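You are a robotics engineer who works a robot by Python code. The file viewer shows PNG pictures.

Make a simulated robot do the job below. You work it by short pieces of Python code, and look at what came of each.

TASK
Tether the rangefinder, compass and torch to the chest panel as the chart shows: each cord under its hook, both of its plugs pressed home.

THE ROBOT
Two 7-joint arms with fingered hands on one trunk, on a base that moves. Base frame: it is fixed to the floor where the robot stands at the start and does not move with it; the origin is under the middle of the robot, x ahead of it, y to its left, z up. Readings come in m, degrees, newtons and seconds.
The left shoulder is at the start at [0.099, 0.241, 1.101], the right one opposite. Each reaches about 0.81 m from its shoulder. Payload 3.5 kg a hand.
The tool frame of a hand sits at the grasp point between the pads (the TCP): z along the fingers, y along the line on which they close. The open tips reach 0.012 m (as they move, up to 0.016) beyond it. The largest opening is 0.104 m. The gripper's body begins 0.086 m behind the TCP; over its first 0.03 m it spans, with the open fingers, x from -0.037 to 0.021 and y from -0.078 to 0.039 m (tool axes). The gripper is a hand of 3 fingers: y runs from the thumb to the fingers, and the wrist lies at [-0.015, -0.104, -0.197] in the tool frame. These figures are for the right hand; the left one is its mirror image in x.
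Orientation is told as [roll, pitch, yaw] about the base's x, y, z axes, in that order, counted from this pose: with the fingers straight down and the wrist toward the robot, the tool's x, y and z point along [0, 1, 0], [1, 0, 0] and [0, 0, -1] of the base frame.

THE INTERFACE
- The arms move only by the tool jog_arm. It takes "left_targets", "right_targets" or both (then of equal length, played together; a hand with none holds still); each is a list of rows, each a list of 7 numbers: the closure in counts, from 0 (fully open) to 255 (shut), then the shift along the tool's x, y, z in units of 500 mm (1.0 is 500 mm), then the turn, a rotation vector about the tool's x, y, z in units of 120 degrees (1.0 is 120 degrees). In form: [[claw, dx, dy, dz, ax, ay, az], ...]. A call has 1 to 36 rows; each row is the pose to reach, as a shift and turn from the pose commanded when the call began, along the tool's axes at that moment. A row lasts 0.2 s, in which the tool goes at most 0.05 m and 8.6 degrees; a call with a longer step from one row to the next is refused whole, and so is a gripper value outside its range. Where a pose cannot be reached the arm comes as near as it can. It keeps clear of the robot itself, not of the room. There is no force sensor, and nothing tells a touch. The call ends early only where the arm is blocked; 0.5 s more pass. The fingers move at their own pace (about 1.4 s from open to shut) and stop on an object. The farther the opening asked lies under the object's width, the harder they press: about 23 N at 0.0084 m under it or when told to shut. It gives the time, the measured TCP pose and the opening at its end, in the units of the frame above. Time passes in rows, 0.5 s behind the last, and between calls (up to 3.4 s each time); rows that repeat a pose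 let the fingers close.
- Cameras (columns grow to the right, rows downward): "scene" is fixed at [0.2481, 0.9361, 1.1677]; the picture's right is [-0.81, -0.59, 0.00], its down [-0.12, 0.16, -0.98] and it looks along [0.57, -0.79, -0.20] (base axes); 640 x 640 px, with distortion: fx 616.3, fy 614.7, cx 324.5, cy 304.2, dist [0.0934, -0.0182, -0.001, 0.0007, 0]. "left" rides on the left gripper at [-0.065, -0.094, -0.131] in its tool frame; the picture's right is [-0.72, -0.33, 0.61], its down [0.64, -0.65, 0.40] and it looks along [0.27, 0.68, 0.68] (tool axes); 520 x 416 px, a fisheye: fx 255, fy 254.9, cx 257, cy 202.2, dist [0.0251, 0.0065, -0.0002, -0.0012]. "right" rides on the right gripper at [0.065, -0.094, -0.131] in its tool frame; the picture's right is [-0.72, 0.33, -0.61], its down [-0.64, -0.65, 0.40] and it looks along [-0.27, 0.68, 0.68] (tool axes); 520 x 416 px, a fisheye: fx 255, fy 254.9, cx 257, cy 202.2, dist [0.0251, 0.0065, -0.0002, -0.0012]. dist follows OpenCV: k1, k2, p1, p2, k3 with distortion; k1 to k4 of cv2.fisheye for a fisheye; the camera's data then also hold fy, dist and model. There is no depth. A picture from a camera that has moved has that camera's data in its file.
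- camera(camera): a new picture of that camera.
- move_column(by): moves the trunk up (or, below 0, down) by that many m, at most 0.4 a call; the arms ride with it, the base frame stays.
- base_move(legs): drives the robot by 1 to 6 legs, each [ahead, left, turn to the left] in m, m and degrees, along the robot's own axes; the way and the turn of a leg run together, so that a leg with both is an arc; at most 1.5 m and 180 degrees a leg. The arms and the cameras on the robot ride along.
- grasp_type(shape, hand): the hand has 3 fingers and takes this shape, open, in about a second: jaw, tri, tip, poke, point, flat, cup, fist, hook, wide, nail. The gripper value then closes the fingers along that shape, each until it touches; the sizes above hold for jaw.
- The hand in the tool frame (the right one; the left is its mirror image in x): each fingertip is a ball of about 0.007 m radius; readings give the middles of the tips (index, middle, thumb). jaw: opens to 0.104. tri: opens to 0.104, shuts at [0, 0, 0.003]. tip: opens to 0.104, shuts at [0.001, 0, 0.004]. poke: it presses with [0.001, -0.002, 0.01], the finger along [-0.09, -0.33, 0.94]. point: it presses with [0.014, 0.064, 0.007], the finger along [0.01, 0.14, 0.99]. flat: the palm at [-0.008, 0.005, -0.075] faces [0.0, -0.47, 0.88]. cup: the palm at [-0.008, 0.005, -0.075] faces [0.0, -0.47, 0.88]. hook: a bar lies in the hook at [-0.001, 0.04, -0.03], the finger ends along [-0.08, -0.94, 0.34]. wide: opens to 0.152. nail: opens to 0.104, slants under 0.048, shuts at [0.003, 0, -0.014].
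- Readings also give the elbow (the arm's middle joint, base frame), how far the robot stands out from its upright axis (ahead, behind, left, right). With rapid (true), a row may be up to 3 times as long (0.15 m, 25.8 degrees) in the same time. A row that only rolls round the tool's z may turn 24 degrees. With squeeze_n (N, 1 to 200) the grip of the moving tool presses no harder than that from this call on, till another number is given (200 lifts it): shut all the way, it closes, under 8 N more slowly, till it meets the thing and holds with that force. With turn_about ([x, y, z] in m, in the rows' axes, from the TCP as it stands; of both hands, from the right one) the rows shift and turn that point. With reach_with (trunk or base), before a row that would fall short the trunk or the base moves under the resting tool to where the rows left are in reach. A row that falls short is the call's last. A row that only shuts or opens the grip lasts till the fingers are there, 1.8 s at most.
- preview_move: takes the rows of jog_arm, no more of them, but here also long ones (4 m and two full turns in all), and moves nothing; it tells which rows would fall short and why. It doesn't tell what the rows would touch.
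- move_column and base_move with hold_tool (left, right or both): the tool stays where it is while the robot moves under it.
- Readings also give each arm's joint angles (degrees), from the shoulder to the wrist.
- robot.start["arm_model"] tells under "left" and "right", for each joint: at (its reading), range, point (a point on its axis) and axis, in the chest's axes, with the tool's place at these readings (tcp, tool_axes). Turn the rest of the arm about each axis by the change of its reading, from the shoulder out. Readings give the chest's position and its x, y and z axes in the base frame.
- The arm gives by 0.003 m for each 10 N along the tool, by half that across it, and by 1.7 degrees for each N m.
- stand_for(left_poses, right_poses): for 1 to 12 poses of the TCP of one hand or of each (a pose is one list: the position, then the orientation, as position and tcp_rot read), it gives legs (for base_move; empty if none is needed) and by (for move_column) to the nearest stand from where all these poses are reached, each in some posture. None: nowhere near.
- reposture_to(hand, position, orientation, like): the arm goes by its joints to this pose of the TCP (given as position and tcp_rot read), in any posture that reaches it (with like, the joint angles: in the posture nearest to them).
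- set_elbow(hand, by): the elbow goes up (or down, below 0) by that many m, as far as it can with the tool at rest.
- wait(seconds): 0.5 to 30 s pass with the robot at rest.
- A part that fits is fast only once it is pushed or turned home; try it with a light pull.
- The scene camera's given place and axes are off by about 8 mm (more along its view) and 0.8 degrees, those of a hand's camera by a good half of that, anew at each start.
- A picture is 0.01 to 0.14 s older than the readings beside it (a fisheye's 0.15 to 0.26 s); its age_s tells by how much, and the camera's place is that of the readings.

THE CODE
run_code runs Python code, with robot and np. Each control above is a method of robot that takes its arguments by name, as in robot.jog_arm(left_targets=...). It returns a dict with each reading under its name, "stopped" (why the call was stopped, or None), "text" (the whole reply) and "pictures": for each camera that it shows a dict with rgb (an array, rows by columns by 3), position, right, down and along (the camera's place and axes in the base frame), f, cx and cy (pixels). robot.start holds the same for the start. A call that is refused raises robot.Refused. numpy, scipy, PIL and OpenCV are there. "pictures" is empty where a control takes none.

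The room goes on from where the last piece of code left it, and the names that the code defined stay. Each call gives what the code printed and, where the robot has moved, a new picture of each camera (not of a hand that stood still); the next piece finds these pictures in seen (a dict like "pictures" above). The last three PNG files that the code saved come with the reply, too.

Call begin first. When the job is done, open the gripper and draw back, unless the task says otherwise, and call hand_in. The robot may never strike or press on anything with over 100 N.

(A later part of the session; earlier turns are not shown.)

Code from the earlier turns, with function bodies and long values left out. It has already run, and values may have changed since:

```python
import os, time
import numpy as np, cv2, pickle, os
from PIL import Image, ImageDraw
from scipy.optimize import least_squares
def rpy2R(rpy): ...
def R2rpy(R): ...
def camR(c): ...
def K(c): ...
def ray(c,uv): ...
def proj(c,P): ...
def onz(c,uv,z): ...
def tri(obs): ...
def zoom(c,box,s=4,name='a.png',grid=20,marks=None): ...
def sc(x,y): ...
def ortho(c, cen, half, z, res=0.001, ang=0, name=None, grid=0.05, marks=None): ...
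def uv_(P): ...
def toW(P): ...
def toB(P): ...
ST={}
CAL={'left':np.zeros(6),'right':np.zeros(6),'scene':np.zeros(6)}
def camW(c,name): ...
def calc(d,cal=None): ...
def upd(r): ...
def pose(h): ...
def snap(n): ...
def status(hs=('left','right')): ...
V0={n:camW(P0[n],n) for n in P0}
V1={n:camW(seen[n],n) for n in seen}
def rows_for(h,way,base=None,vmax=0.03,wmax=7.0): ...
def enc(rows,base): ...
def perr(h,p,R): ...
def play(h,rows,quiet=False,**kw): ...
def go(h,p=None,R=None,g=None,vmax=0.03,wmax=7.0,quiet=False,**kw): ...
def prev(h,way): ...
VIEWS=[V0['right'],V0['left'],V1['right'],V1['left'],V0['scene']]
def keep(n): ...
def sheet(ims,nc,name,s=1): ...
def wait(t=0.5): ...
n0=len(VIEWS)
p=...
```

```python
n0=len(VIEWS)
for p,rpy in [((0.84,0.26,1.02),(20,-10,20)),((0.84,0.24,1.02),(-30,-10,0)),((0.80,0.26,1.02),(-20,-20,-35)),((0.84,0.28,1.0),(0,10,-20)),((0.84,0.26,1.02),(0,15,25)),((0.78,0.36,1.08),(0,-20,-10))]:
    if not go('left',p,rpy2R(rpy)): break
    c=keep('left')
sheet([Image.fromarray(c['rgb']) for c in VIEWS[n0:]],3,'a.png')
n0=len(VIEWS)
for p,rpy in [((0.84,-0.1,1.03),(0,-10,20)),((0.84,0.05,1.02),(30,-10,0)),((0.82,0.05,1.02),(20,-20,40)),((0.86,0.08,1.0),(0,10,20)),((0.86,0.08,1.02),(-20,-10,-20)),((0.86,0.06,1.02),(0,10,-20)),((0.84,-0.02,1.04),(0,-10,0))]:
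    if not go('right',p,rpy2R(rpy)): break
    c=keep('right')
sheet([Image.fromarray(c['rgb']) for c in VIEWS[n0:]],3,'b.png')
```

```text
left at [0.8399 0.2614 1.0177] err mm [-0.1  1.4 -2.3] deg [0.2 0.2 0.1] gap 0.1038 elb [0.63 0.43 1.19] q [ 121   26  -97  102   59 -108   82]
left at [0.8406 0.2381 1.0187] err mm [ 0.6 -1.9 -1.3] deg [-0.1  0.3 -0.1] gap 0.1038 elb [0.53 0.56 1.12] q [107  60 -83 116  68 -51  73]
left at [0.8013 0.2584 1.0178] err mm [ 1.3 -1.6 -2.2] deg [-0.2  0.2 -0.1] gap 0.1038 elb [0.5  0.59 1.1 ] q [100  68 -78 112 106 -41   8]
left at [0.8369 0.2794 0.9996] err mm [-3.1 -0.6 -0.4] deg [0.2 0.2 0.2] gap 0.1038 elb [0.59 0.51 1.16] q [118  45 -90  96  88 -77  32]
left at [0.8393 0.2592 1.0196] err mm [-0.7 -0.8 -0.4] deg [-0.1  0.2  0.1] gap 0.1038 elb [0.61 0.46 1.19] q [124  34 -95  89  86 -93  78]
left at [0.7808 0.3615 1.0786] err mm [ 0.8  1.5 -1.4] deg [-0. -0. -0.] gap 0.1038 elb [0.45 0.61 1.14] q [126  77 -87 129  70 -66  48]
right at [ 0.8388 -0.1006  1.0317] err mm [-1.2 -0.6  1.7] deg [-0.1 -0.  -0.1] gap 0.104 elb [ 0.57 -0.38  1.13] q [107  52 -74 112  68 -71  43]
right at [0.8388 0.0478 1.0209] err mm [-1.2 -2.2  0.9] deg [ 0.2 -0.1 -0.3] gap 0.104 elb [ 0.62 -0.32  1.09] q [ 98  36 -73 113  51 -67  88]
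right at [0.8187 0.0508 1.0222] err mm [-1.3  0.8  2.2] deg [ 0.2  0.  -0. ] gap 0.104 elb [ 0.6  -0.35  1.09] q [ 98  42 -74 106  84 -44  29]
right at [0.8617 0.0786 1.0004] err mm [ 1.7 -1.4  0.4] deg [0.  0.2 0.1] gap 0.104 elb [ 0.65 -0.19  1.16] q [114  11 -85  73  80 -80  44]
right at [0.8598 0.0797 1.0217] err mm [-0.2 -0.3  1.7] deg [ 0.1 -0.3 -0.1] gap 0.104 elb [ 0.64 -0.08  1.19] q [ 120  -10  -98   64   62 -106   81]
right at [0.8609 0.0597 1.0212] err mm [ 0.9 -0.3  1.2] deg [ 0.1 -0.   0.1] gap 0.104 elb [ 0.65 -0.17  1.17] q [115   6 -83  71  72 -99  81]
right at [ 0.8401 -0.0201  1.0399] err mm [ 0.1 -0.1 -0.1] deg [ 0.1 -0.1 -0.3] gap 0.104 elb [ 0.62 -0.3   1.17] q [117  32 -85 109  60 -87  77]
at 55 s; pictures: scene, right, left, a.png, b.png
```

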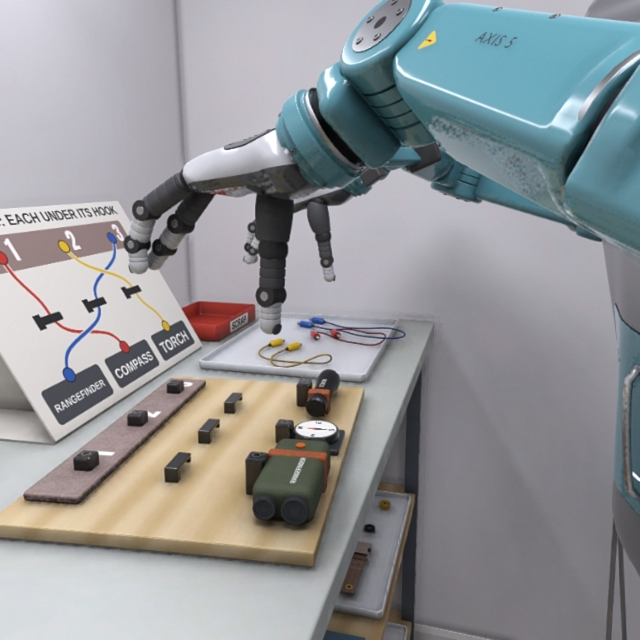

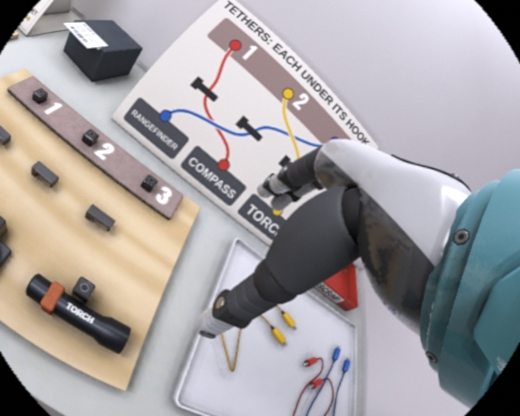

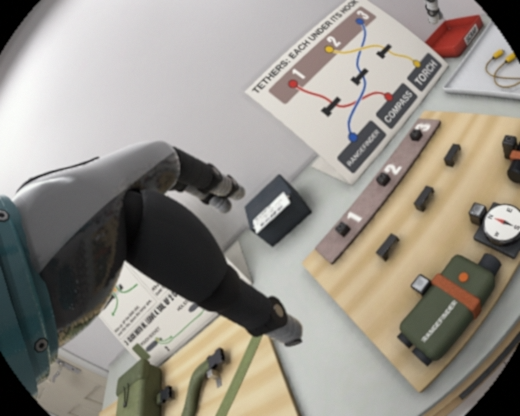

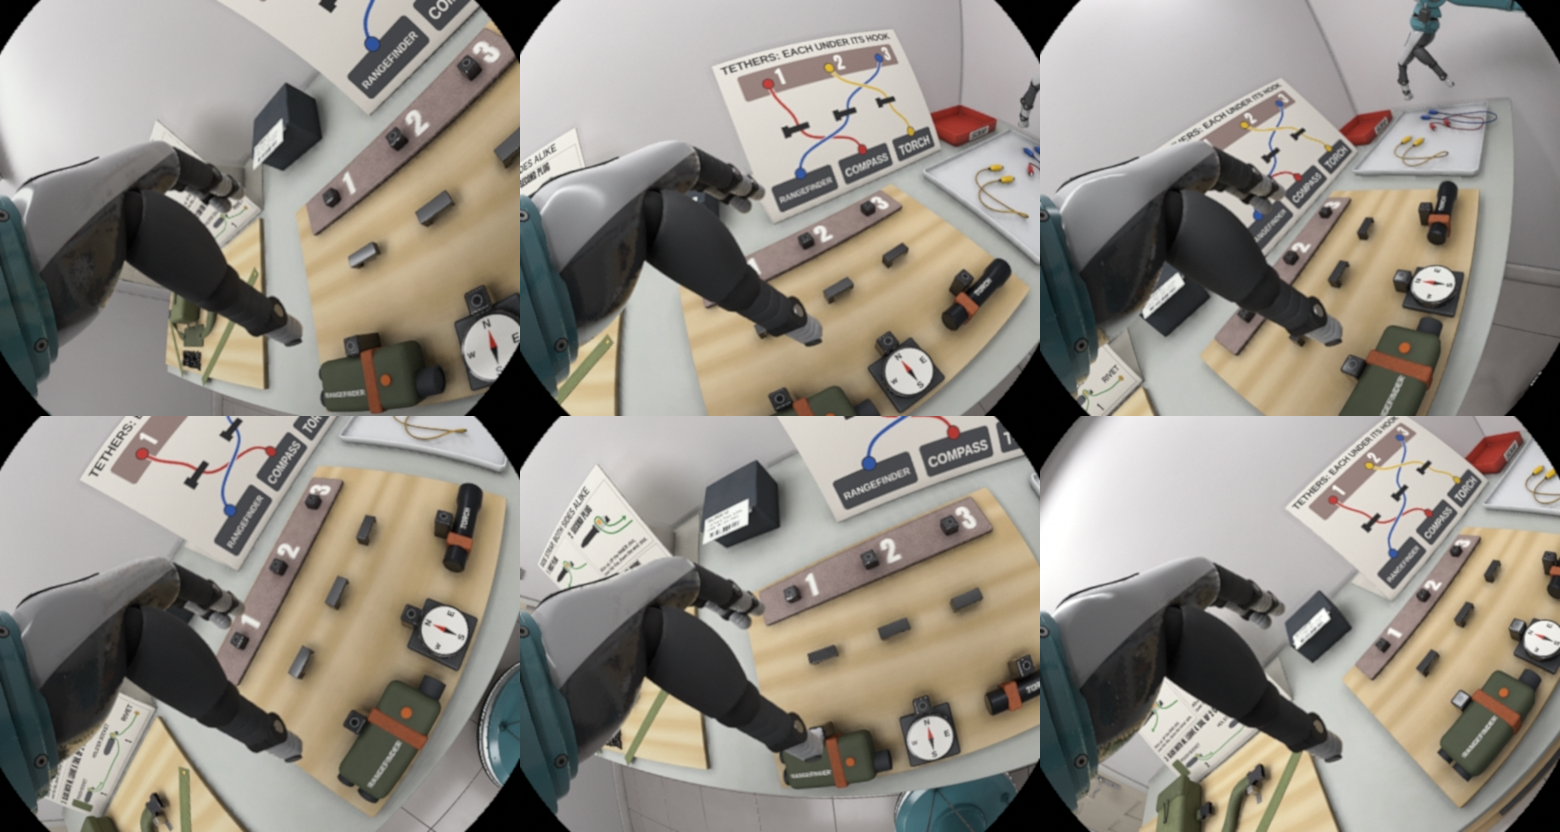

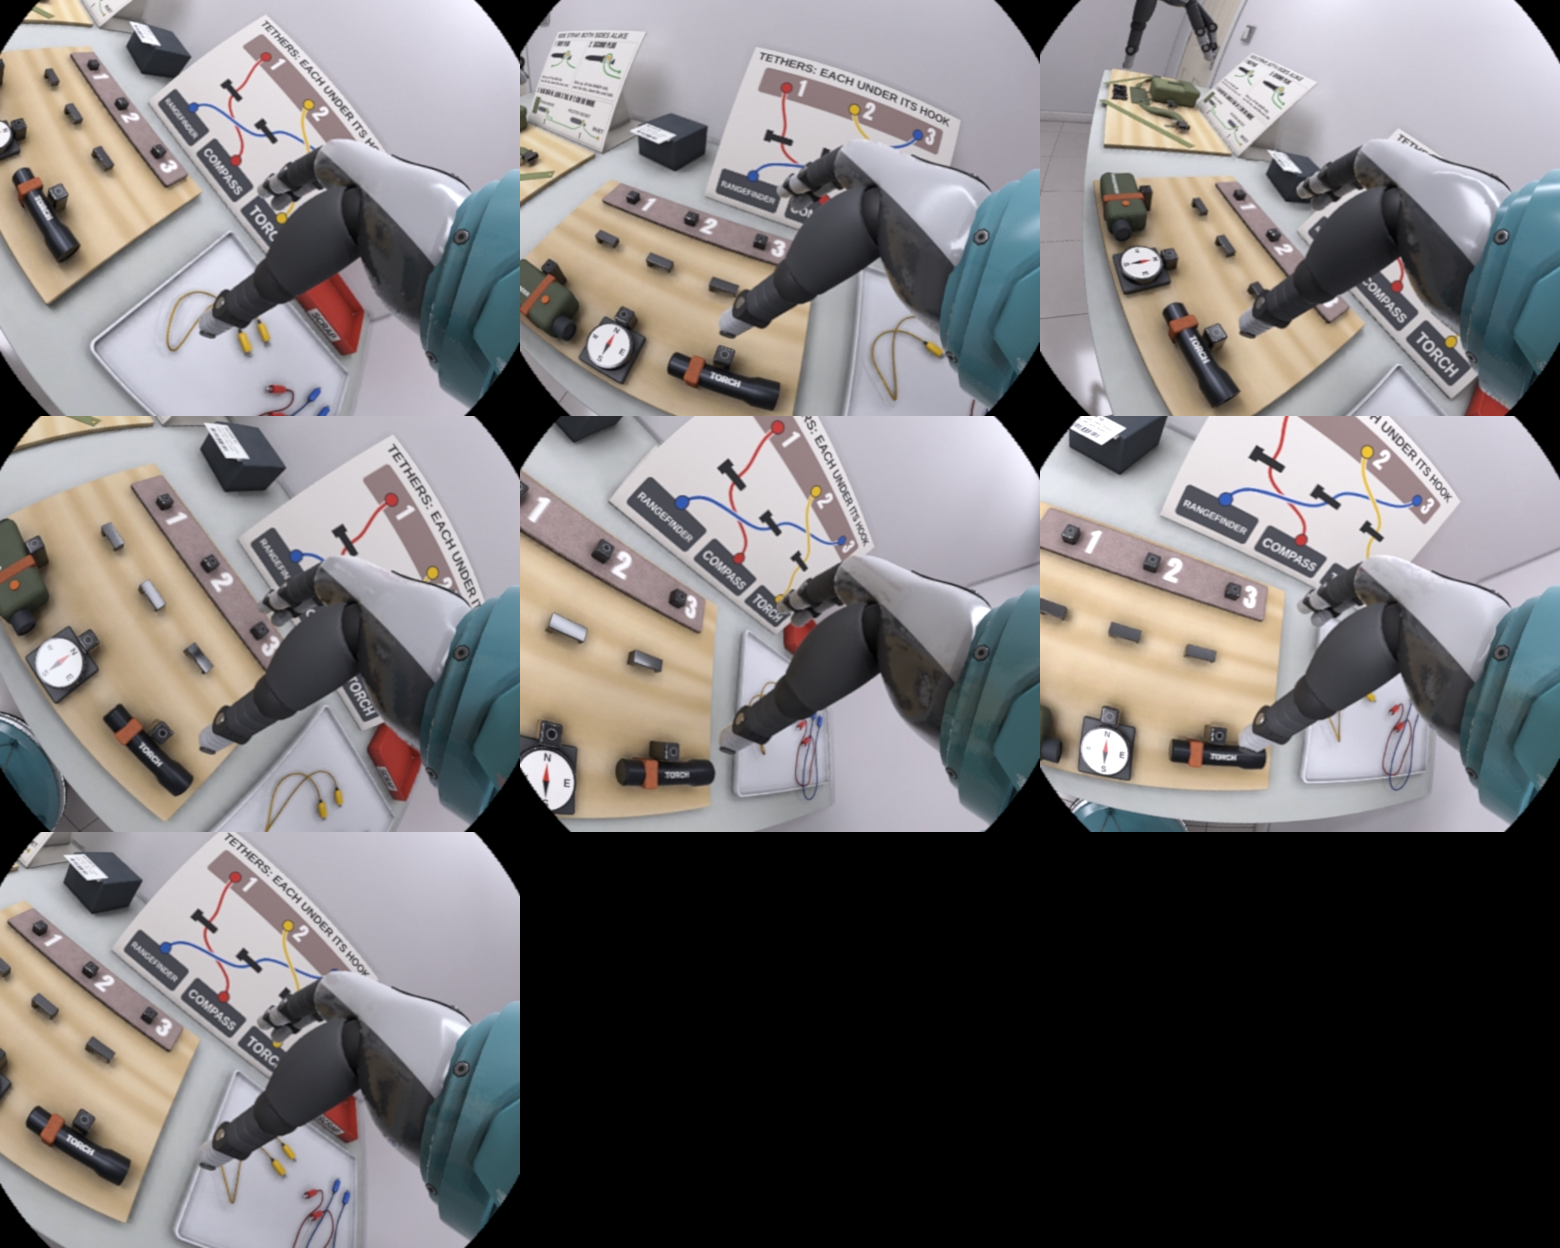

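```python
lib5=r'''
def sample(c,P,e1,e2,h1,h2,res):
    n=int(round(h1/res)); m=int(round(h2/res))
    I,J=np.mgrid[-n:n+1,-m:m+1]
    Q=P+I[...,None]*res*e1+J[...,None]*res*e2
    uv=proj(c,Q).astype(np.float32)
    ok=(uv[...,0]>2)&(uv[...,0]<c['rgb'].shape[1]-3)&(uv[...,1]>2)&(uv[...,1]<c['rgb'].shape[0]-3)
    return cv2.remap(c['rgb'].astype(np.float32),uv[...,0],uv[...,1],cv2.INTER_CUBIC),ok
def onplane(c,uv,P,n):
    d=ray(c,uv); t=((P-c['position'])@n)/(d@n); return c['position']+d*np.array(t)[...,None]
def match(lm,c,srch,T=None):
    res=lm['res']; e1,e2=lm['e1'],lm['e2']; n=np.cross(e1,e2); P=lm['P']
    v=c['position']-P; dist=np.linalg.norm(v)
    if abs(v@n)/dist<0.22 or (P-c['position'])@c['along']<0.03: return None
    T=lm['T']
    I,ok=sample(c,P,e1,e2,lm['h'][0]+srch,lm['h'][1]+srch,res)
    k=int(round(srch/res))
    if not ok[k:-k,k:-k].all(): return None
    # blur template to this view's sharpness
    pr=dist/c['f']; sg=np.sqrt(max((1.0*pr)**2-(1.0*lm['pr'])**2,0))/res
    if sg>0.3: T=cv2.GaussianBlur(T,(0,0),sg,borderType=cv2.BORDER_REFLECT)
    M=cv2.matchTemplate(I,T,cv2.TM_CCOEFF_NORMED); i,j=np.unravel_index(M.argmax(),M.shape)
    if i in(0,M.shape[0]-1) or j in (0,M.shape[1]-1): return None
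    di=0.5*(M[i-1,j]-M[i+1,j])/(M[i-1,j]-2*M[i,j]+M[i+1,j]); dj=0.5*(M[i,j-1]-M[i,j+1])/(M[i,j-1]-2*M[i,j]+M[i,j+1])
    Q=P+(i+di-(M.shape[0]-1)/2)*res*e1+(j+dj-(M.shape[1]-1)/2)*res*e2
    return proj(c,Q),M[i,j]
def mktemp(lm,c):
    n=np.cross(lm['e1'],lm['e2']); Pc=onplane(c,lm['uv'],lm['P'],n)
    lm['T']=sample(c,Pc,lm['e1'],lm['e2'],lm['h'][0],lm['h'][1],lm['res'])[0]; lm['pr']=np.linalg.norm(c['position']-Pc)/c['f']
'''
open('lib.py','a').write(lib5); exec(lib5)
Vr=V1['right']; Vl=V1['left']; Vs=V0['scene']
dots={'r1':[(Vr,(642/3-.33,123/3-.33)),(Vl,(200+185/3-.33,201/3-.33)),(VIEWS[5],(215.5,65.3))],
'y2':[(Vr,(792/3-.33,254/3-.33)),(Vl,(200+297/3-.33,98/3-.33)),(Vs,sc(192,198))],
'b3':[(Vr,(932/3-.33,389/3-.33)),(Vl,(200+402/3-.33,10/3-.33)),(Vs,sc(335,173))],
'bR':[(Vr,(463/3-.33,324/3-.33)),(Vl,(200+329/3-.33,357/3-.33)),(Vs,sc(208,583))],
'rC':[(Vr,(614/3-.33,450/3-.33)),(Vl,(200+441/3-.33,251/3-.33)),(Vs,sc(373,499))],
'yT':[(Vr,(763/3-.33,575/3-.33)),(Vl,(200+543/3-.33,158/3-.33)),(Vs,sc(497,437))]}
D={k:tri(o)[0] for k,o in dots.items()}; print(D)
A=np.array(list(D.values())); cc=A.mean(0); u,s_,vt=np.linalg.svd(A-cc); nC=vt[2]*np.sign(vt[2][2]); print(nC,s_)
eh=np.cross([0,0,1],nC); eh/=np.linalg.norm(eh); eu=np.cross(nC,eh); print(eh,eu)
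img,_=sample(Vr,cc,-eu,eh,0.17,0.21,0.0005); Image.fromarray(img.clip(0,255).astype(np.uint8)).save('a.png')
ortho(VIEWS[22],(0.85,0.2),(0.17,0.24),0.915,0.0004,0,'b.png',0.05)
```

```text
{'r1': array([1.1807, 0.1436, 1.0554]), 'y2': array([1.1503, 0.0176, 1.0719]), 'b3': array([ 1.1513, -0.0992,  1.0737]), 'bR': array([1.0674, 0.1388, 0.9283]), 'rC': array([1.0701, 0.0142, 0.931 ]), 'yT': array([ 1.0724, -0.1087,  0.9334])}
[-0.8299  0.0686  0.5537] [0.2459 0.2004 0.0227]
[-0.0824 -0.9966  0.    ] [ 0.5518 -0.0456  0.8327]
at 55 s; pictures: a.png, b.png
```

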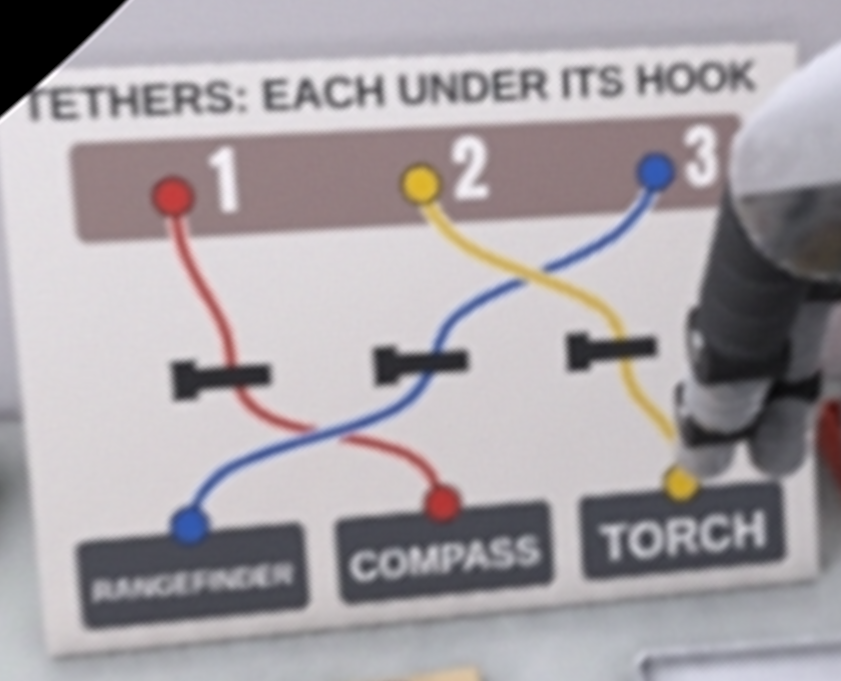

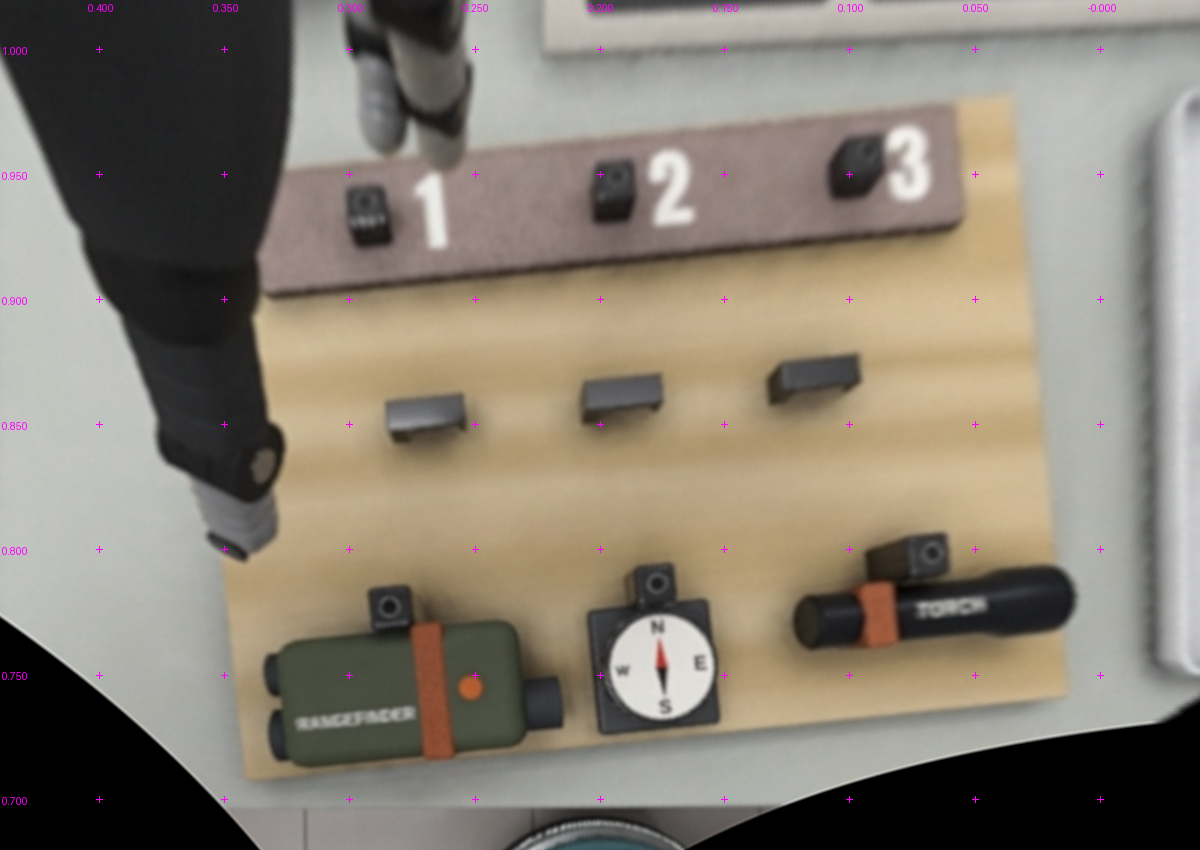

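```python
X=np.array([1.,0,0]); Y=np.array([0,1.,0]); Z=np.array([0,0,1.])
A=np.array([D[k] for k in('y2','b3','bR','rC','yT')]); cc=A.mean(0); u,s_,vt=np.linalg.svd(A-cc); nC=vt[2]*np.sign(vt[2][2]); print(nC,s_)
eh=np.cross([0,0,1],nC); eh/=np.linalg.norm(eh); eu=np.cross(nC,eh)
LM={}
def addlm(name,vi,P=None,uv=None,z=None,chart=False,h=(0.012,0.012),res=0.0005):
    c=VIEWS[vi]
    if uv is None: uv=proj(c,P)
    if chart: P=onplane(c,uv,cc,nC); e1,e2=eh,eu
    else: P=onz(c,uv,z); e1,e2=X,Y
    LM[name]=dict(vi=vi,uv=np.array(uv,float),P=P,e1=e1,e2=e2,h=h,res=res,chart=chart)
def o22(x,y): return np.array([0.85+0.17-y*0.0004,0.2+0.24-x*0.0004,0.915])
def o10(x,y): return np.array([0.86+0.17-y*0.0004,0.17+0.24-x*0.0004,0.88])
addlm('d1',10,o10(352,185),z=0.885,h=(0.018,0.010))
addlm('d2',10,o10(619,160),z=0.885,h=(0.018,0.011))
addlm('d3',10,o10(884,133),z=0.885,h=(0.018,0.010))
addlm('cmp',10,o10(605,695),z=0.90,h=(0.016,0.016),res=0.0004)
addlm('btn',22,o22(470,687),z=0.918,h=(0.007,0.007),res=0.0004)
addlm('rft',22,o22(356,718),z=0.917,h=(0.007,0.024))
addlm('tch',10,o10(930,627),z=0.908,h=(0.005,0.016),res=0.0004)
addlm('stripNL',10,o10(175,272),z=0.885,h=(0.008,0.008))
addlm('stripNR',10,o10(940,200),z=0.885,h=(0.008,0.008))
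addlm('stripFR',10,o10(933,72),z=0.885,h=(0.006,0.008))
for nm,uv in dict(r1=(642,123),y2=(792,254),b3=(932,389),bR=(463,324),rC=(614,450),h1=(558,248),h2=(682,353),h3=(798,456),tR=(435,355),tC=(587,482),tT=(735,603)).items():
    addlm(nm,2,uv=np.array(uv)/3-.33,chart=True,h=(0.025,0.02),res=0.001)
DV={i:np.zeros(6) for i in range(len(VIEWS))}
def vcam(i,cal=None,dv=None):
    c=VIEWS[i]; cal=CAL[c['name']] if cal is None else cal; dv=DV.get(i,np.zeros(6)) if dv is None else dv
    return calc(c,cal+dv)
def collect(srch,thr=0.8):
    OB=[]
    for k,lm in LM.items():
        mktemp(lm,vcam(lm['vi']))
        for i in range(len(VIEWS)):
            if i==lm['vi']: OB.append((k,i,lm['uv'],1.)); continue
            m=match(lm,vcam(i),srch)
            if m is not None and m[1]>thr: OB.append((k,i,m[0],m[1]))
    return OB
from scipy.sparse import lil_matrix
def BAfit(OB,sp=0.0006,sr=0.1,spx=0.25):
    ks=list(LM); nv=len(VIEWS); names=['left','right','scene']
    x0=np.concatenate([CAL[n] for n in names]+[DV.get(i,np.zeros(6)) for i in range(nv)]+[LM[k]['P'] for k in ks])
    byv={i:[o for o in OB if o[1]==i] for i in range(nv)}
    def f(x):
        cal=dict(zip(names,x[:18].reshape(3,6))); dv=x[18:18+6*nv].reshape(nv,6); Pp=x[18+6*nv:].reshape(-1,3); out=[]
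        for i in range(nv):
            if not byv[i]: continue
            c=vcam(i,cal[VIEWS[i]['name']],dv[i])
            out.append(((proj(c,Pp[[ks.index(o[0]) for o in byv[i]]])-np.array([o[2] for o in byv[i]]))/spx).ravel())
        out.append((dv/np.r_[[sp]*3,[np.radians(sr)]*3]).ravel())
        out.append(x[:18]/np.r_[[0.005]*3,[0.01]*3,[0.005]*3,[0.01]*3,[0.01]*3,[0.02]*3])
        return np.concatenate(out)
    r=least_squares(f,x0,loss='soft_l1',f_scale=2.0,x_scale=0.001,max_nfev=25); x=r.x
    for j,n in enumerate(names): CAL[n]=x[6*j:6*j+6].copy()
    for i in range(nv): DV[i]=x[18+6*i:24+6*i].copy()
    for j,k in enumerate(ks): LM[k]['P']=x[18+6*nv+3*j:21+6*nv+3*j].copy()
    e=r.fun[:2*len(OB)]*spx
    cov=np.linalg.pinv(r.jac.T@r.jac); sd=np.sqrt(np.diag(cov))
    print('obs',len(OB),'rms px',np.sqrt((e**2).mean()),'med',np.median(abs(e)))
    for j,n in enumerate(names): print(n,np.round(CAL[n][:3]*1000,1),np.round(np.degrees(CAL[n][3:]),2),'sd',np.round(sd[6*j:6*j+3]*1000,1))
    dv=np.array([DV[i] for i in range(nv)]); print('dv rms mm',dv[:,:3].std(0)*1000,'deg',np.degrees(dv[:,3:].std(0)))
t=time.time()
for it,sr_ in enumerate((0.02,0.012,0.006)):
    OB=collect(sr_); BAfit(OB)
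    A=np.array([lm['P'] for lm in LM.values() if lm['chart']]); cc=A.mean(0); u,s_,vt=np.linalg.svd(A-cc); nC=vt[2]*np.sign(vt[2][2])
    eh=np.cross([0,0,1],nC); eh/=np.linalg.norm(eh); eu=np.cross(nC,eh); print(nC,s_,time.time()-t)
    for lm in LM.values():
        if lm['chart']: lm['e1'],lm['e2']=eh,eu
for k,lm in LM.items(): print(k,lm['P'],sum(o[0]==k for o in OB))
```

```text
[-0.8699 -0.0058  0.4932] [0.222  0.1545 0.0006]
obs 388 rms px 0.5225787973602812 med 0.06737167680786627
left [5.2 0.1 0.7] [0.07 0.6  0.32] sd [0.6 0.7 0.6]
right [ 4.2  2.  -5.4] [-0.37  0.17  0.05] sd [0.6 0.6 0.5]
scene [ -1.7   2.6 -14.4] [-0.54 -0.4  -0.28] sd [1.4 1.5 1.6]
dv rms mm [1.2132 0.4884 0.734 ] deg [0.1215 0.3887 0.1107]
[-0.8656 -0.0334  0.4996] [0.3251 0.2584 0.0004] 37.15418863296509
obs 434 rms px 0.30772848722651086 med 0.06430798370820412
left [5.8 1.5 0.3] [0.19 0.52 0.2 ] sd [0.6 0.7 0.6]
right [ 4.4  1.9 -6. ] [-0.36  0.14 -0.05] sd [0.6 0.6 0.5]
scene [ -0.1   2.8 -15.3] [-0.56 -0.48 -0.22] sd [1.3 1.5 1.5]
dv rms mm [1.1716 0.5234 0.8321] deg [0.1183 0.3846 0.1172]
[-0.8663 -0.034   0.4984] [0.3254 0.2586 0.0002] 56.42147493362427
obs 430 rms px 0.22459122229317216 med 0.059653936831182364
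left [5.7 1.1 0.3] [0.15 0.54 0.25] sd [0.6 0.7 0.6]
right [ 4.3  1.9 -5.9] [-0.37  0.13 -0.01] sd [0.6 0.6 0.5]
scene [ -0.9   2.9 -15.5] [-0.53 -0.43 -0.29] sd [1.3 1.5 1.5]
dv rms mm [1.1553 0.4946 0.8418] deg [0.1134 0.3855 0.1246]
[-0.8661 -0.0339  0.4987] [0.3254 0.2586 0.0002] 67.37486672401428
d1 [0.9578 0.2664 0.8768] 24
d2 [0.9676 0.1567 0.8769] 29
d3 [0.978  0.0474 0.8772] 28
cmp [0.7475 0.1646 0.8844] 14
btn [0.7403 0.2496 0.9039] 12
rft [0.7278 0.2972 0.9025] 10
tch [0.772  0.0421 0.8958] 21
stripNL [1.1592 0.5393 0.5605] 10
stripNR [0.9567 0.0196 0.8698] 25
stripFR [1.0083 0.0235 0.8718] 28
r1 [1.1708 0.1348 1.0588] 16
y2 [1.1756 0.0083 1.0585] 20
b3 [ 1.1809 -0.1179  1.059 ] 15
bR [1.0854 0.1367 0.9104] 26
rC [1.0907 0.0051 0.9106] 24
h1 [1.1245 0.12   0.9773] 24
h2 [1.1287 0.0148 0.9776] 19
h3 [ 1.1328 -0.0863  0.9778] 12
tR [1.071  0.1392 0.8859] 28
tC [1.0762 0.0045 0.8856] 27
tT [ 1.0818 -0.1278  0.8864] 18
at 55 s; pictures: none, as the robot has not moved
```

```python
for k in('stripNL','stripNR','stripFR'): LM.pop(k)
for i in DV: DV[i]=np.zeros(6)
for it,sr_ in enumerate((0.008,0.004)):
    OB=collect(sr_); BAfit(OB)
for k,lm in LM.items(): print(k,lm['P'],sum(o[0]==k for o in OB))
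for i in DV:
    R=camR(vcam(i)); print(i,VIEWS[i]['name'],sum(o[1]==i for o in OB),np.round(R@DV[i][:3]*1000,1),np.round(np.degrees(R@DV[i][3:]),2))
```

```text
obs 364 rms px 0.11907429379542518 med 0.05119159933570927
left [5.4 0.8 0.3] [0.12 0.55 0.28] sd [0.6 0.7 0.6]
right [ 4.3  2.  -5.8] [-0.33  0.15  0.03] sd [0.6 0.6 0.5]
scene [ -1.1   2.5 -15. ] [-0.54 -0.43 -0.28] sd [1.3 1.5 1.5]
dv rms mm [0.8566 0.4591 0.7286] deg [0.1142 0.3169 0.1082]
obs 367 rms px 0.1041015939049207 med 0.04666866871276909
left [5.5 0.8 0.4] [0.12 0.56 0.29] sd [0.6 0.7 0.6]
right [ 4.3  2.2 -5.7] [-0.34  0.15  0.03] sd [0.6 0.6 0.5]
scene [ -1.1   2.5 -15. ] [-0.56 -0.42 -0.27] sd [1.3 1.5 1.5]
dv rms mm [1.2626 0.4598 0.751 ] deg [0.1235 0.3978 0.1143]
d1 [0.9579 0.2663 0.877 ] 24
d2 [0.9676 0.1566 0.877 ] 29
d3 [0.9781 0.0474 0.8771] 28
cmp [0.7477 0.1646 0.8845] 14
btn [0.7405 0.2496 0.904 ] 12
rft [0.728  0.2972 0.9027] 10
tch [0.7721 0.0422 0.8958] 21
r1 [1.1711 0.1347 1.0588] 16
y2 [1.1757 0.0081 1.0585] 20
b3 [ 1.1811 -0.1182  1.059 ] 15
bR [1.0854 0.1366 0.9105] 26
rC [1.0907 0.005  0.9106] 24
h1 [1.1246 0.1198 0.9774] 24
h2 [1.1288 0.0147 0.9776] 19
h3 [ 1.1329 -0.0866  0.9777] 12
tR [1.0711 0.1391 0.886 ] 28
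tC [1.0763 0.0044 0.8856] 27
tT [ 1.0819 -0.128   0.8863] 18
0 right 5 [ 0.4 -0.   0.2] [ 0.04 -0.07 -0.03]
1 left 4 [-0.3  0.1  0. ] [0.01 0.03 0.05]
2 right 15 [-0.4 -0.6  0.5] [-0.04 -0.03  0.01]
3 left 17 [-0.5  0.1  0.5] [-0.02 -0.07  0.01]
4 scene 14 [-0.  0.  0.] [0. 0. 0.]
5 right 13 [ 0.3 -0.2  0.2] [-0.02  0.04 -0.4 ]
6 right 11 [-0.2 -0.4  0.7] [ 0.02 -0.11 -0.16]
7 right 12 [-0.4  0.3  0.3] [ 0.06 -0.05 -0.08]
8 right 12 [0.4 0.5 0. ] [0.08 0.14 0.04]
9 right 10 [-0.2 -0.3  1.1] [-0.1  -0.15  0.13]
10 right 14 [ 1.5 -1.1 -1. ] [-0.07 -0.09 -0.09]
11 right 14 [ 0.  -0.8 -0.1] [ 0.04  0.09 -0.12]
12 right 13 [ 0.1 -0.3 -0.3] [0.08 0.03 0.12]
13 right 8 [ 0.1  0.5 -0.5] [ 0.12  0.08 -0.01]
14 right 2 [-0.2  0.4  0.3] [0.1  0.02 0.04]
15 left 16 [ 0.8  0.2 -0.7] [-0.01  0.15 -0.07]
16 left 10 [-1.1 -1.9  1.9] [-0.12 -0.12 -0.06]
17 left 8 [ 0.3 -0.6 -0.8] [-0.01  0.07 -0.01]
18 left 11 [-0.  -0.2 -0.4] [ 0.06  0.08 -0.26]
19 left 7 [ 0.3  0.3 -0.7] [-0.13 -0.05  0.16]
20 left 16 [-0.8  0.9 -0.2] [ 0.13 -0.   -0.06]
21 left 12 [ 0.4 -0.2 -0.1] [-0.02  0.03  0.14]
22 left 13 [0.5 0.1 0.5] [-0.01 -0.04 -0.08]
23 left 9 [-0.3  0.6  0.2] [0.08 0.01 0.08]
24 left 16 [ 0.1 -0.   0.1] [ 0.02 -0.13  0.01]
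25 right 13 [ 0.3 -0.6 -0.7] [-0.08  0.06  0.03]
26 right 12 [-0.4  0.1  1. ] [-0.01  0.03  0.05]
27 right 9 [ 0.3 -0.2 -0.5] [-0.06 -0.03  0.07]
28 right 11 [ 0.2  0.9 -0.6] [ 0.1   0.04 -0.06]
29 right 13 [-0.3  0.1 -0.6] [0.26 0.32 0.1 ]
30 right 14 [-1.8  5.9 -3.1] [-2.05 -0.99 -0.02]
31 right 13 [-0.1 -0.3  0.1] [-0.05 -0.02 -0.02]
at 55 s; pictures: none, as the robot has not moved
```

```python
OB=[o for o in OB if o[1]!=30]; DV[30]=np.zeros(6); BAfit(OB)
good=[i for i in range(len(VIEWS)) if i not in(30,0,1,14)]
CV={i:vcam(i) for i in good}
ks={'s1':(0.957,0.295,0.889),'s2':(0.967,0.186,0.889),'s3':(0.977,0.077,0.889),'sR':(0.778,0.286,0.905),'sC':(0.787,0.168,0.895),'sT':(0.80,0.055,0.9)}
def stack(P,h=0.016,res=0.0002,maxd=0.30,minel=0.6):
    out=[]
    for i,c in CV.items():
        v=c['position']-P; d=np.linalg.norm(v)
        if d>maxd or v[2]/d<minel: continue
        uv=proj(c,P)
        if not(15<uv[0]<505 and 15<uv[1]<400): continue
        I,ok=sample(c,np.array(P),-X,-Y,h,h,res)
        out.append((i,I))
    return out
rows=[]
for k,P in ks.items():
    st=stack(np.array(P),0.02,0.0003,0.32)
    print(k,[i for i,_ in st])
    ims=[Image.fromarray(((I.clip(0,255)/255)**0.7*255).astype(np.uint8)) for i,I in st[:12]]
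    rows+=ims+[Image.new('RGB',ims[0].size)]*(12-len(ims))
sheet(rows,12,'a.png')
```

```text
obs 353 rms px 0.09771557151733778 med 0.04328024936840791
left [5.1 0.5 0.3] [0.09 0.55 0.23] sd [0.6 0.7 0.6]
right [ 4.9  1.5 -5.8] [-0.35  0.08 -0.01] sd [0.6 0.6 0.5]
scene [ -0.7   2.3 -15.2] [-0.53 -0.48 -0.32] sd [1.3 1.5 1.5]
dv rms mm [0.4177 0.443  0.7247] deg [0.0867 0.1056 0.0865]
s1 [17]
s2 [8, 9, 17, 18, 19, 23, 29]
s3 [8, 9, 18, 19]
sR [15, 16, 17, 18, 19, 20, 21, 22, 23, 24, 28]
sC [7, 9, 10, 11, 15, 18, 19, 20, 21, 22, 23, 26, 28, 29]
sT [5, 6, 7, 8, 9, 10, 11, 12, 20, 22, 23, 25, 26, 27, 28, 29, 31]
at 55 s; pictures: a.png
```

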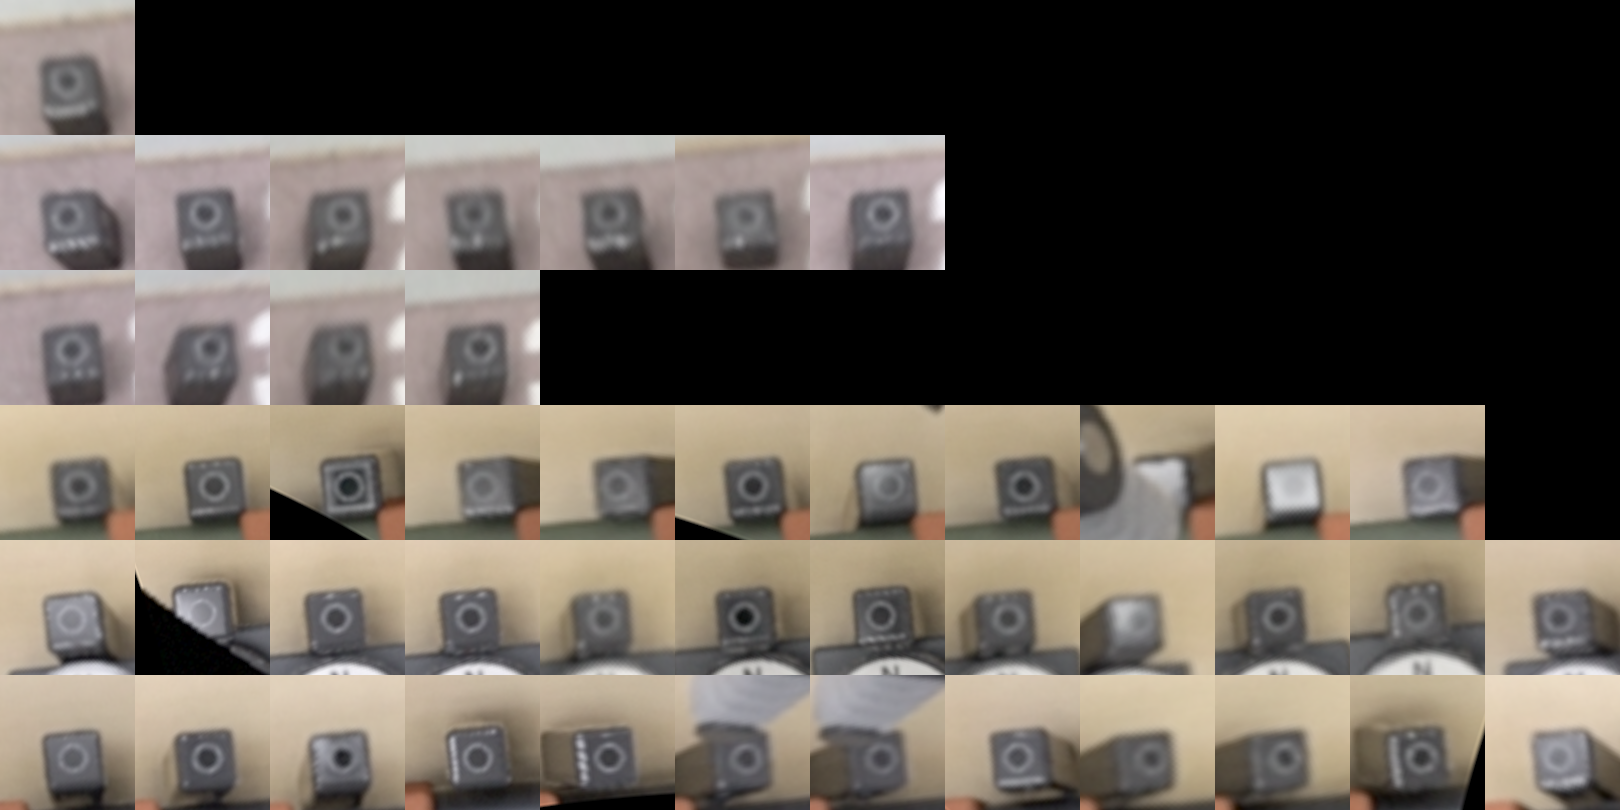

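```python
def ringfind(c,P,srch=0.008,res=0.0002):
    pr=np.linalg.norm(c['position']-P)/c['f']
    n=int(0.0060/res); I_,J_=np.mgrid[-n:n+1,-n:n+1]; rr=np.hypot(I_,J_)*res
    T=np.exp(-((rr-0.0040)/max(pr*1.1,0.0008))**2/2).astype(np.float32)
    I,ok=sample(c,P,X,Y,n*res+srch,n*res+srch,res); 
    if not ok.all(): return None
    M=cv2.matchTemplate(I.mean(2),T,cv2.TM_CCOEFF_NORMED); i,j=np.unravel_index(M.argmax(),M.shape)
    Q=P+(i-(M.shape[0]-1)/2)*res*X+(j-(M.shape[1]-1)/2)*res*Y
    return proj(c,Q),M[i,j]
SK={}
for k,P in ks.items():
    P=np.array(P)
    for sr_ in(0.008,0.003):
        o=[]
        for i,c in CV.items():
            v=c['position']-P; d=np.linalg.norm(v)
            if d>0.38 or v[2]/d<0.5: continue
            m=ringfind(c,P,sr_)
            if m is not None and m[1]>0.45: o.append((c,m[0]))
        P,e=tri(o); e=e.reshape(-1,2); kp=np.linalg.norm(e,axis=1)<max(0.6,2*np.median(np.linalg.norm(e,axis=1)))
        P,e=tri([a for a,b in zip(o,kp) if b])
    SK[k]=P; print(k,P,len(e)//2,np.abs(e).max())
print(np.linalg.norm(SK['s1']-SK['s2']),np.linalg.norm(SK['s3']-SK['s2']),np.degrees(np.arctan2((SK['s3']-SK['s1'])[0],(SK['s1']-SK['s3'])[1])))
CS=CV[4]
zoom(CS,(150,380,260,490),10,'a.png',10)
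ortho(CV[23],(0.87,0.18),(0.04,0.13),0.887,0.0002,0,'b.png',0.01)
ortho(CV[20],(0.87,0.18),(0.04,0.13),0.887,0.0002,0,'c.png',0.01)
```

```text
s1 [0.9514 0.2943 0.8909] 4 0.3
s2 [0.9616 0.1848 0.891 ] 12 0.5
s3 [0.9717 0.0753 0.8911] 10 0.2
sR [0.774  0.2826 0.9048] 8 0.3
sC [0.7847 0.168  0.8912] 13 0.5
sT [0.7955 0.0535 0.8993] 16 0.6
0.11002747187781085 0.10987797925343486 5.297904328849177
at 55 s; pictures: a.png, b.png, c.png
```

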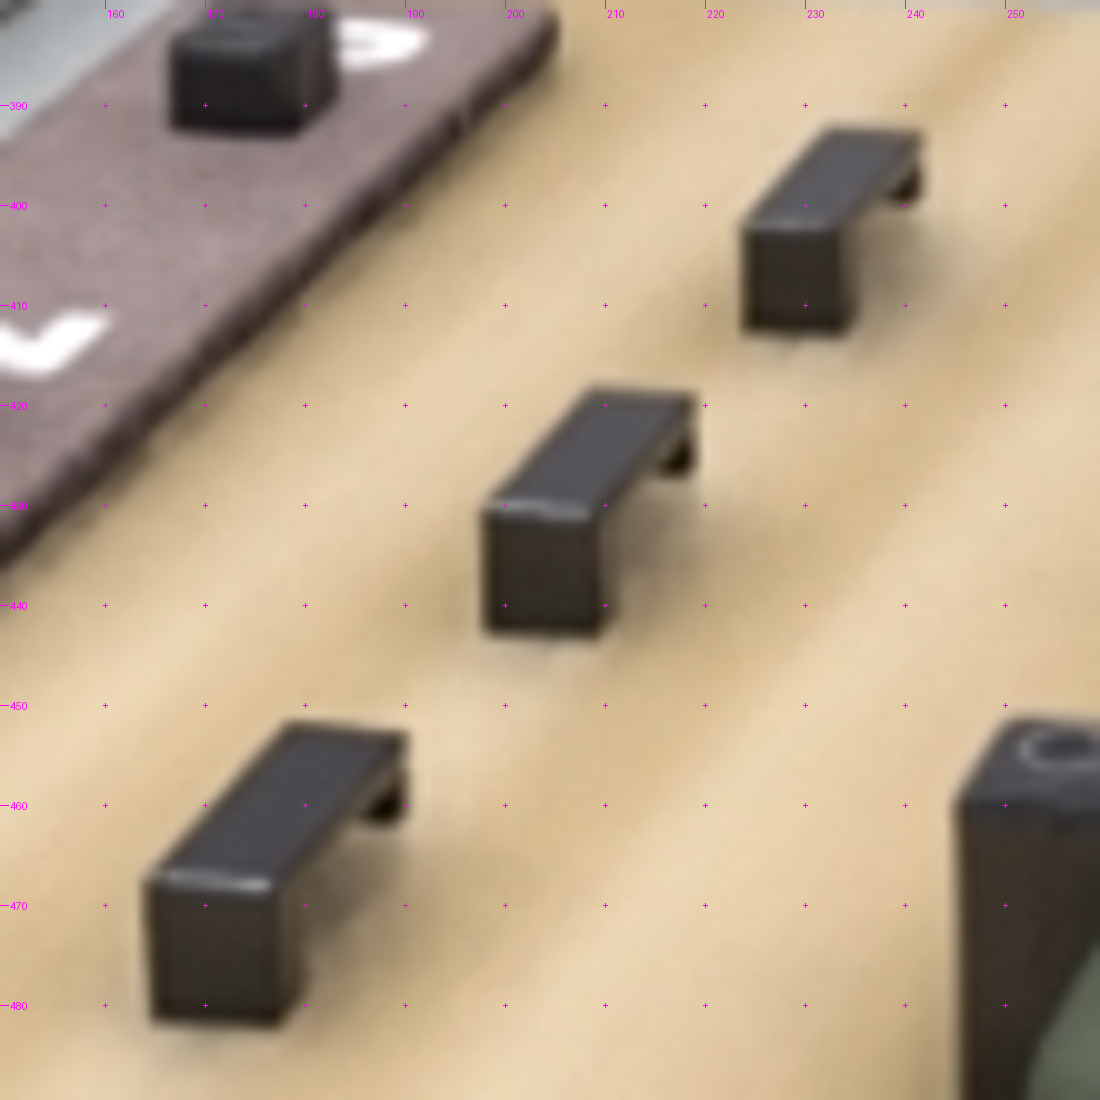

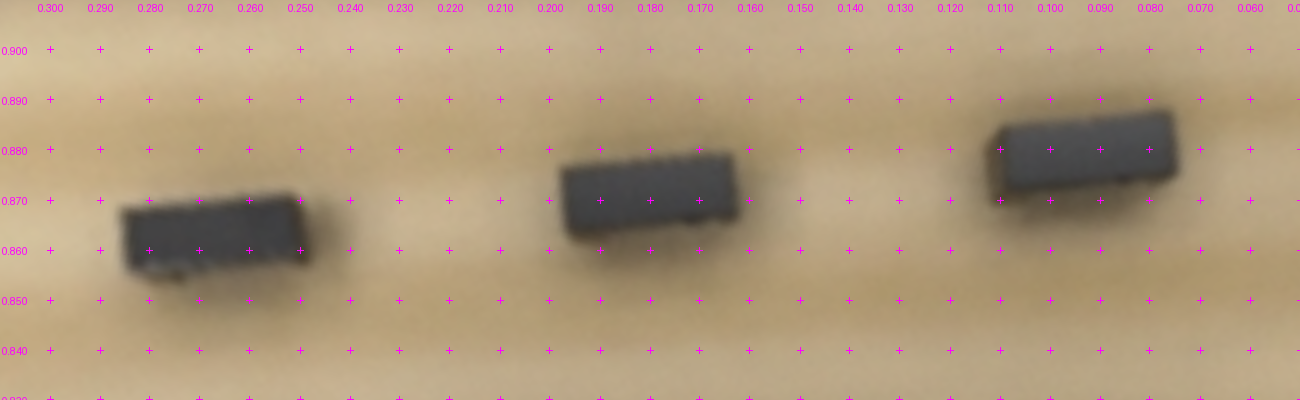

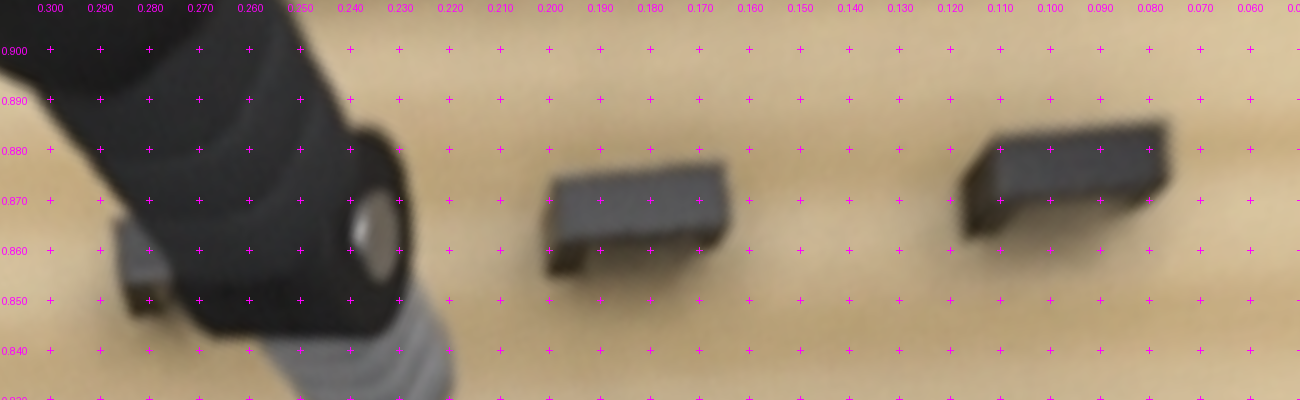

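```python
def oh(x,y): return np.array([0.91-y*0.0002,0.31-x*0.0002,0.887])
c23,c20=CV[23],CV[20]
def T3(s_,a,b): return tri([(CS,s_),(c23,proj(c23,oh(*a))),(c20,proj(c20,oh(*b)))])
print('h2 top L far',T3((197.8,430.3),(560,165),(552,177)))
print('h2 top R far',T3((208.3,418),(735,153),(727,161)))
print('h2 top R near',T3((219.3,418.8),(740,218),(732,225)))
print('h3 top R far',T3((232,392),(1173,110),(1168,120)))
print('h3 top L far',T3((223.7,401.7),(1000,126),(993,135)))
print('h2 bottom L near',tri([(CS,(209.3,443.5)),(c20,proj(c20,oh(548,278)))]))
print('h3 bottom L near',tri([(CS,(234,413)),(c20,proj(c20,oh(965,242)))]))
Pn=T3((219.3,418.8),(740,218),(732,225))[0]
for dz in(0,0.004,0.006,0.007,0.008,0.010): print(dz,proj(CS,Pn-[0,0,dz]))
ortho(CV[13],(0.86,-0.28),(0.16,0.2),0.866,0.0004,0,'a.png',0.05)
ortho(CV[12],(0.86,-0.28),(0.16,0.2),0.866,0.0004,0,'b.png',0.05)
zoom(CS,(240,305,420,385),7,'c.png',10)
```

```text
h2 top L far (array([0.8774, 0.1985, 0.8825]), array([-0.4,  0. ,  0.1,  0.5,  0.2, -0.2]))
h2 top R far (array([0.8806, 0.1631, 0.8826]), array([ 0.3,  0.1, -0.2, -0.1,  0.1, -0.1]))
h2 top R near (array([0.8673, 0.162 , 0.8827]), array([ 0. ,  0. , -0.2, -0.1,  0.2, -0. ]))
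h3 top R far (array([0.8891, 0.0738, 0.8827]), array([ 0.2,  0.1,  0.1,  0. , -0.3, -0.1]))
h3 top L far (array([0.8857, 0.109 , 0.8826]), array([-0.2, -0. ,  0.1,  0.1,  0.1, -0. ]))
h2 bottom L near (array([0.8642, 0.197 , 0.8676]), array([-0.1, -0.1,  0.1,  0.1]))
h3 bottom L near (array([0.8721, 0.1077, 0.8682]), array([ 0.2,  0.1, -0.1, -0.1]))
0 [219.3309 418.8274]
0.004 [219.4216 422.012 ]
0.006 [219.4667 423.6022]
0.007 [219.4892 424.3967]
0.008 [219.5117 425.1909]
0.01 [219.5565 426.7783]
at 55 s; pictures: a.png, b.png, c.png
```

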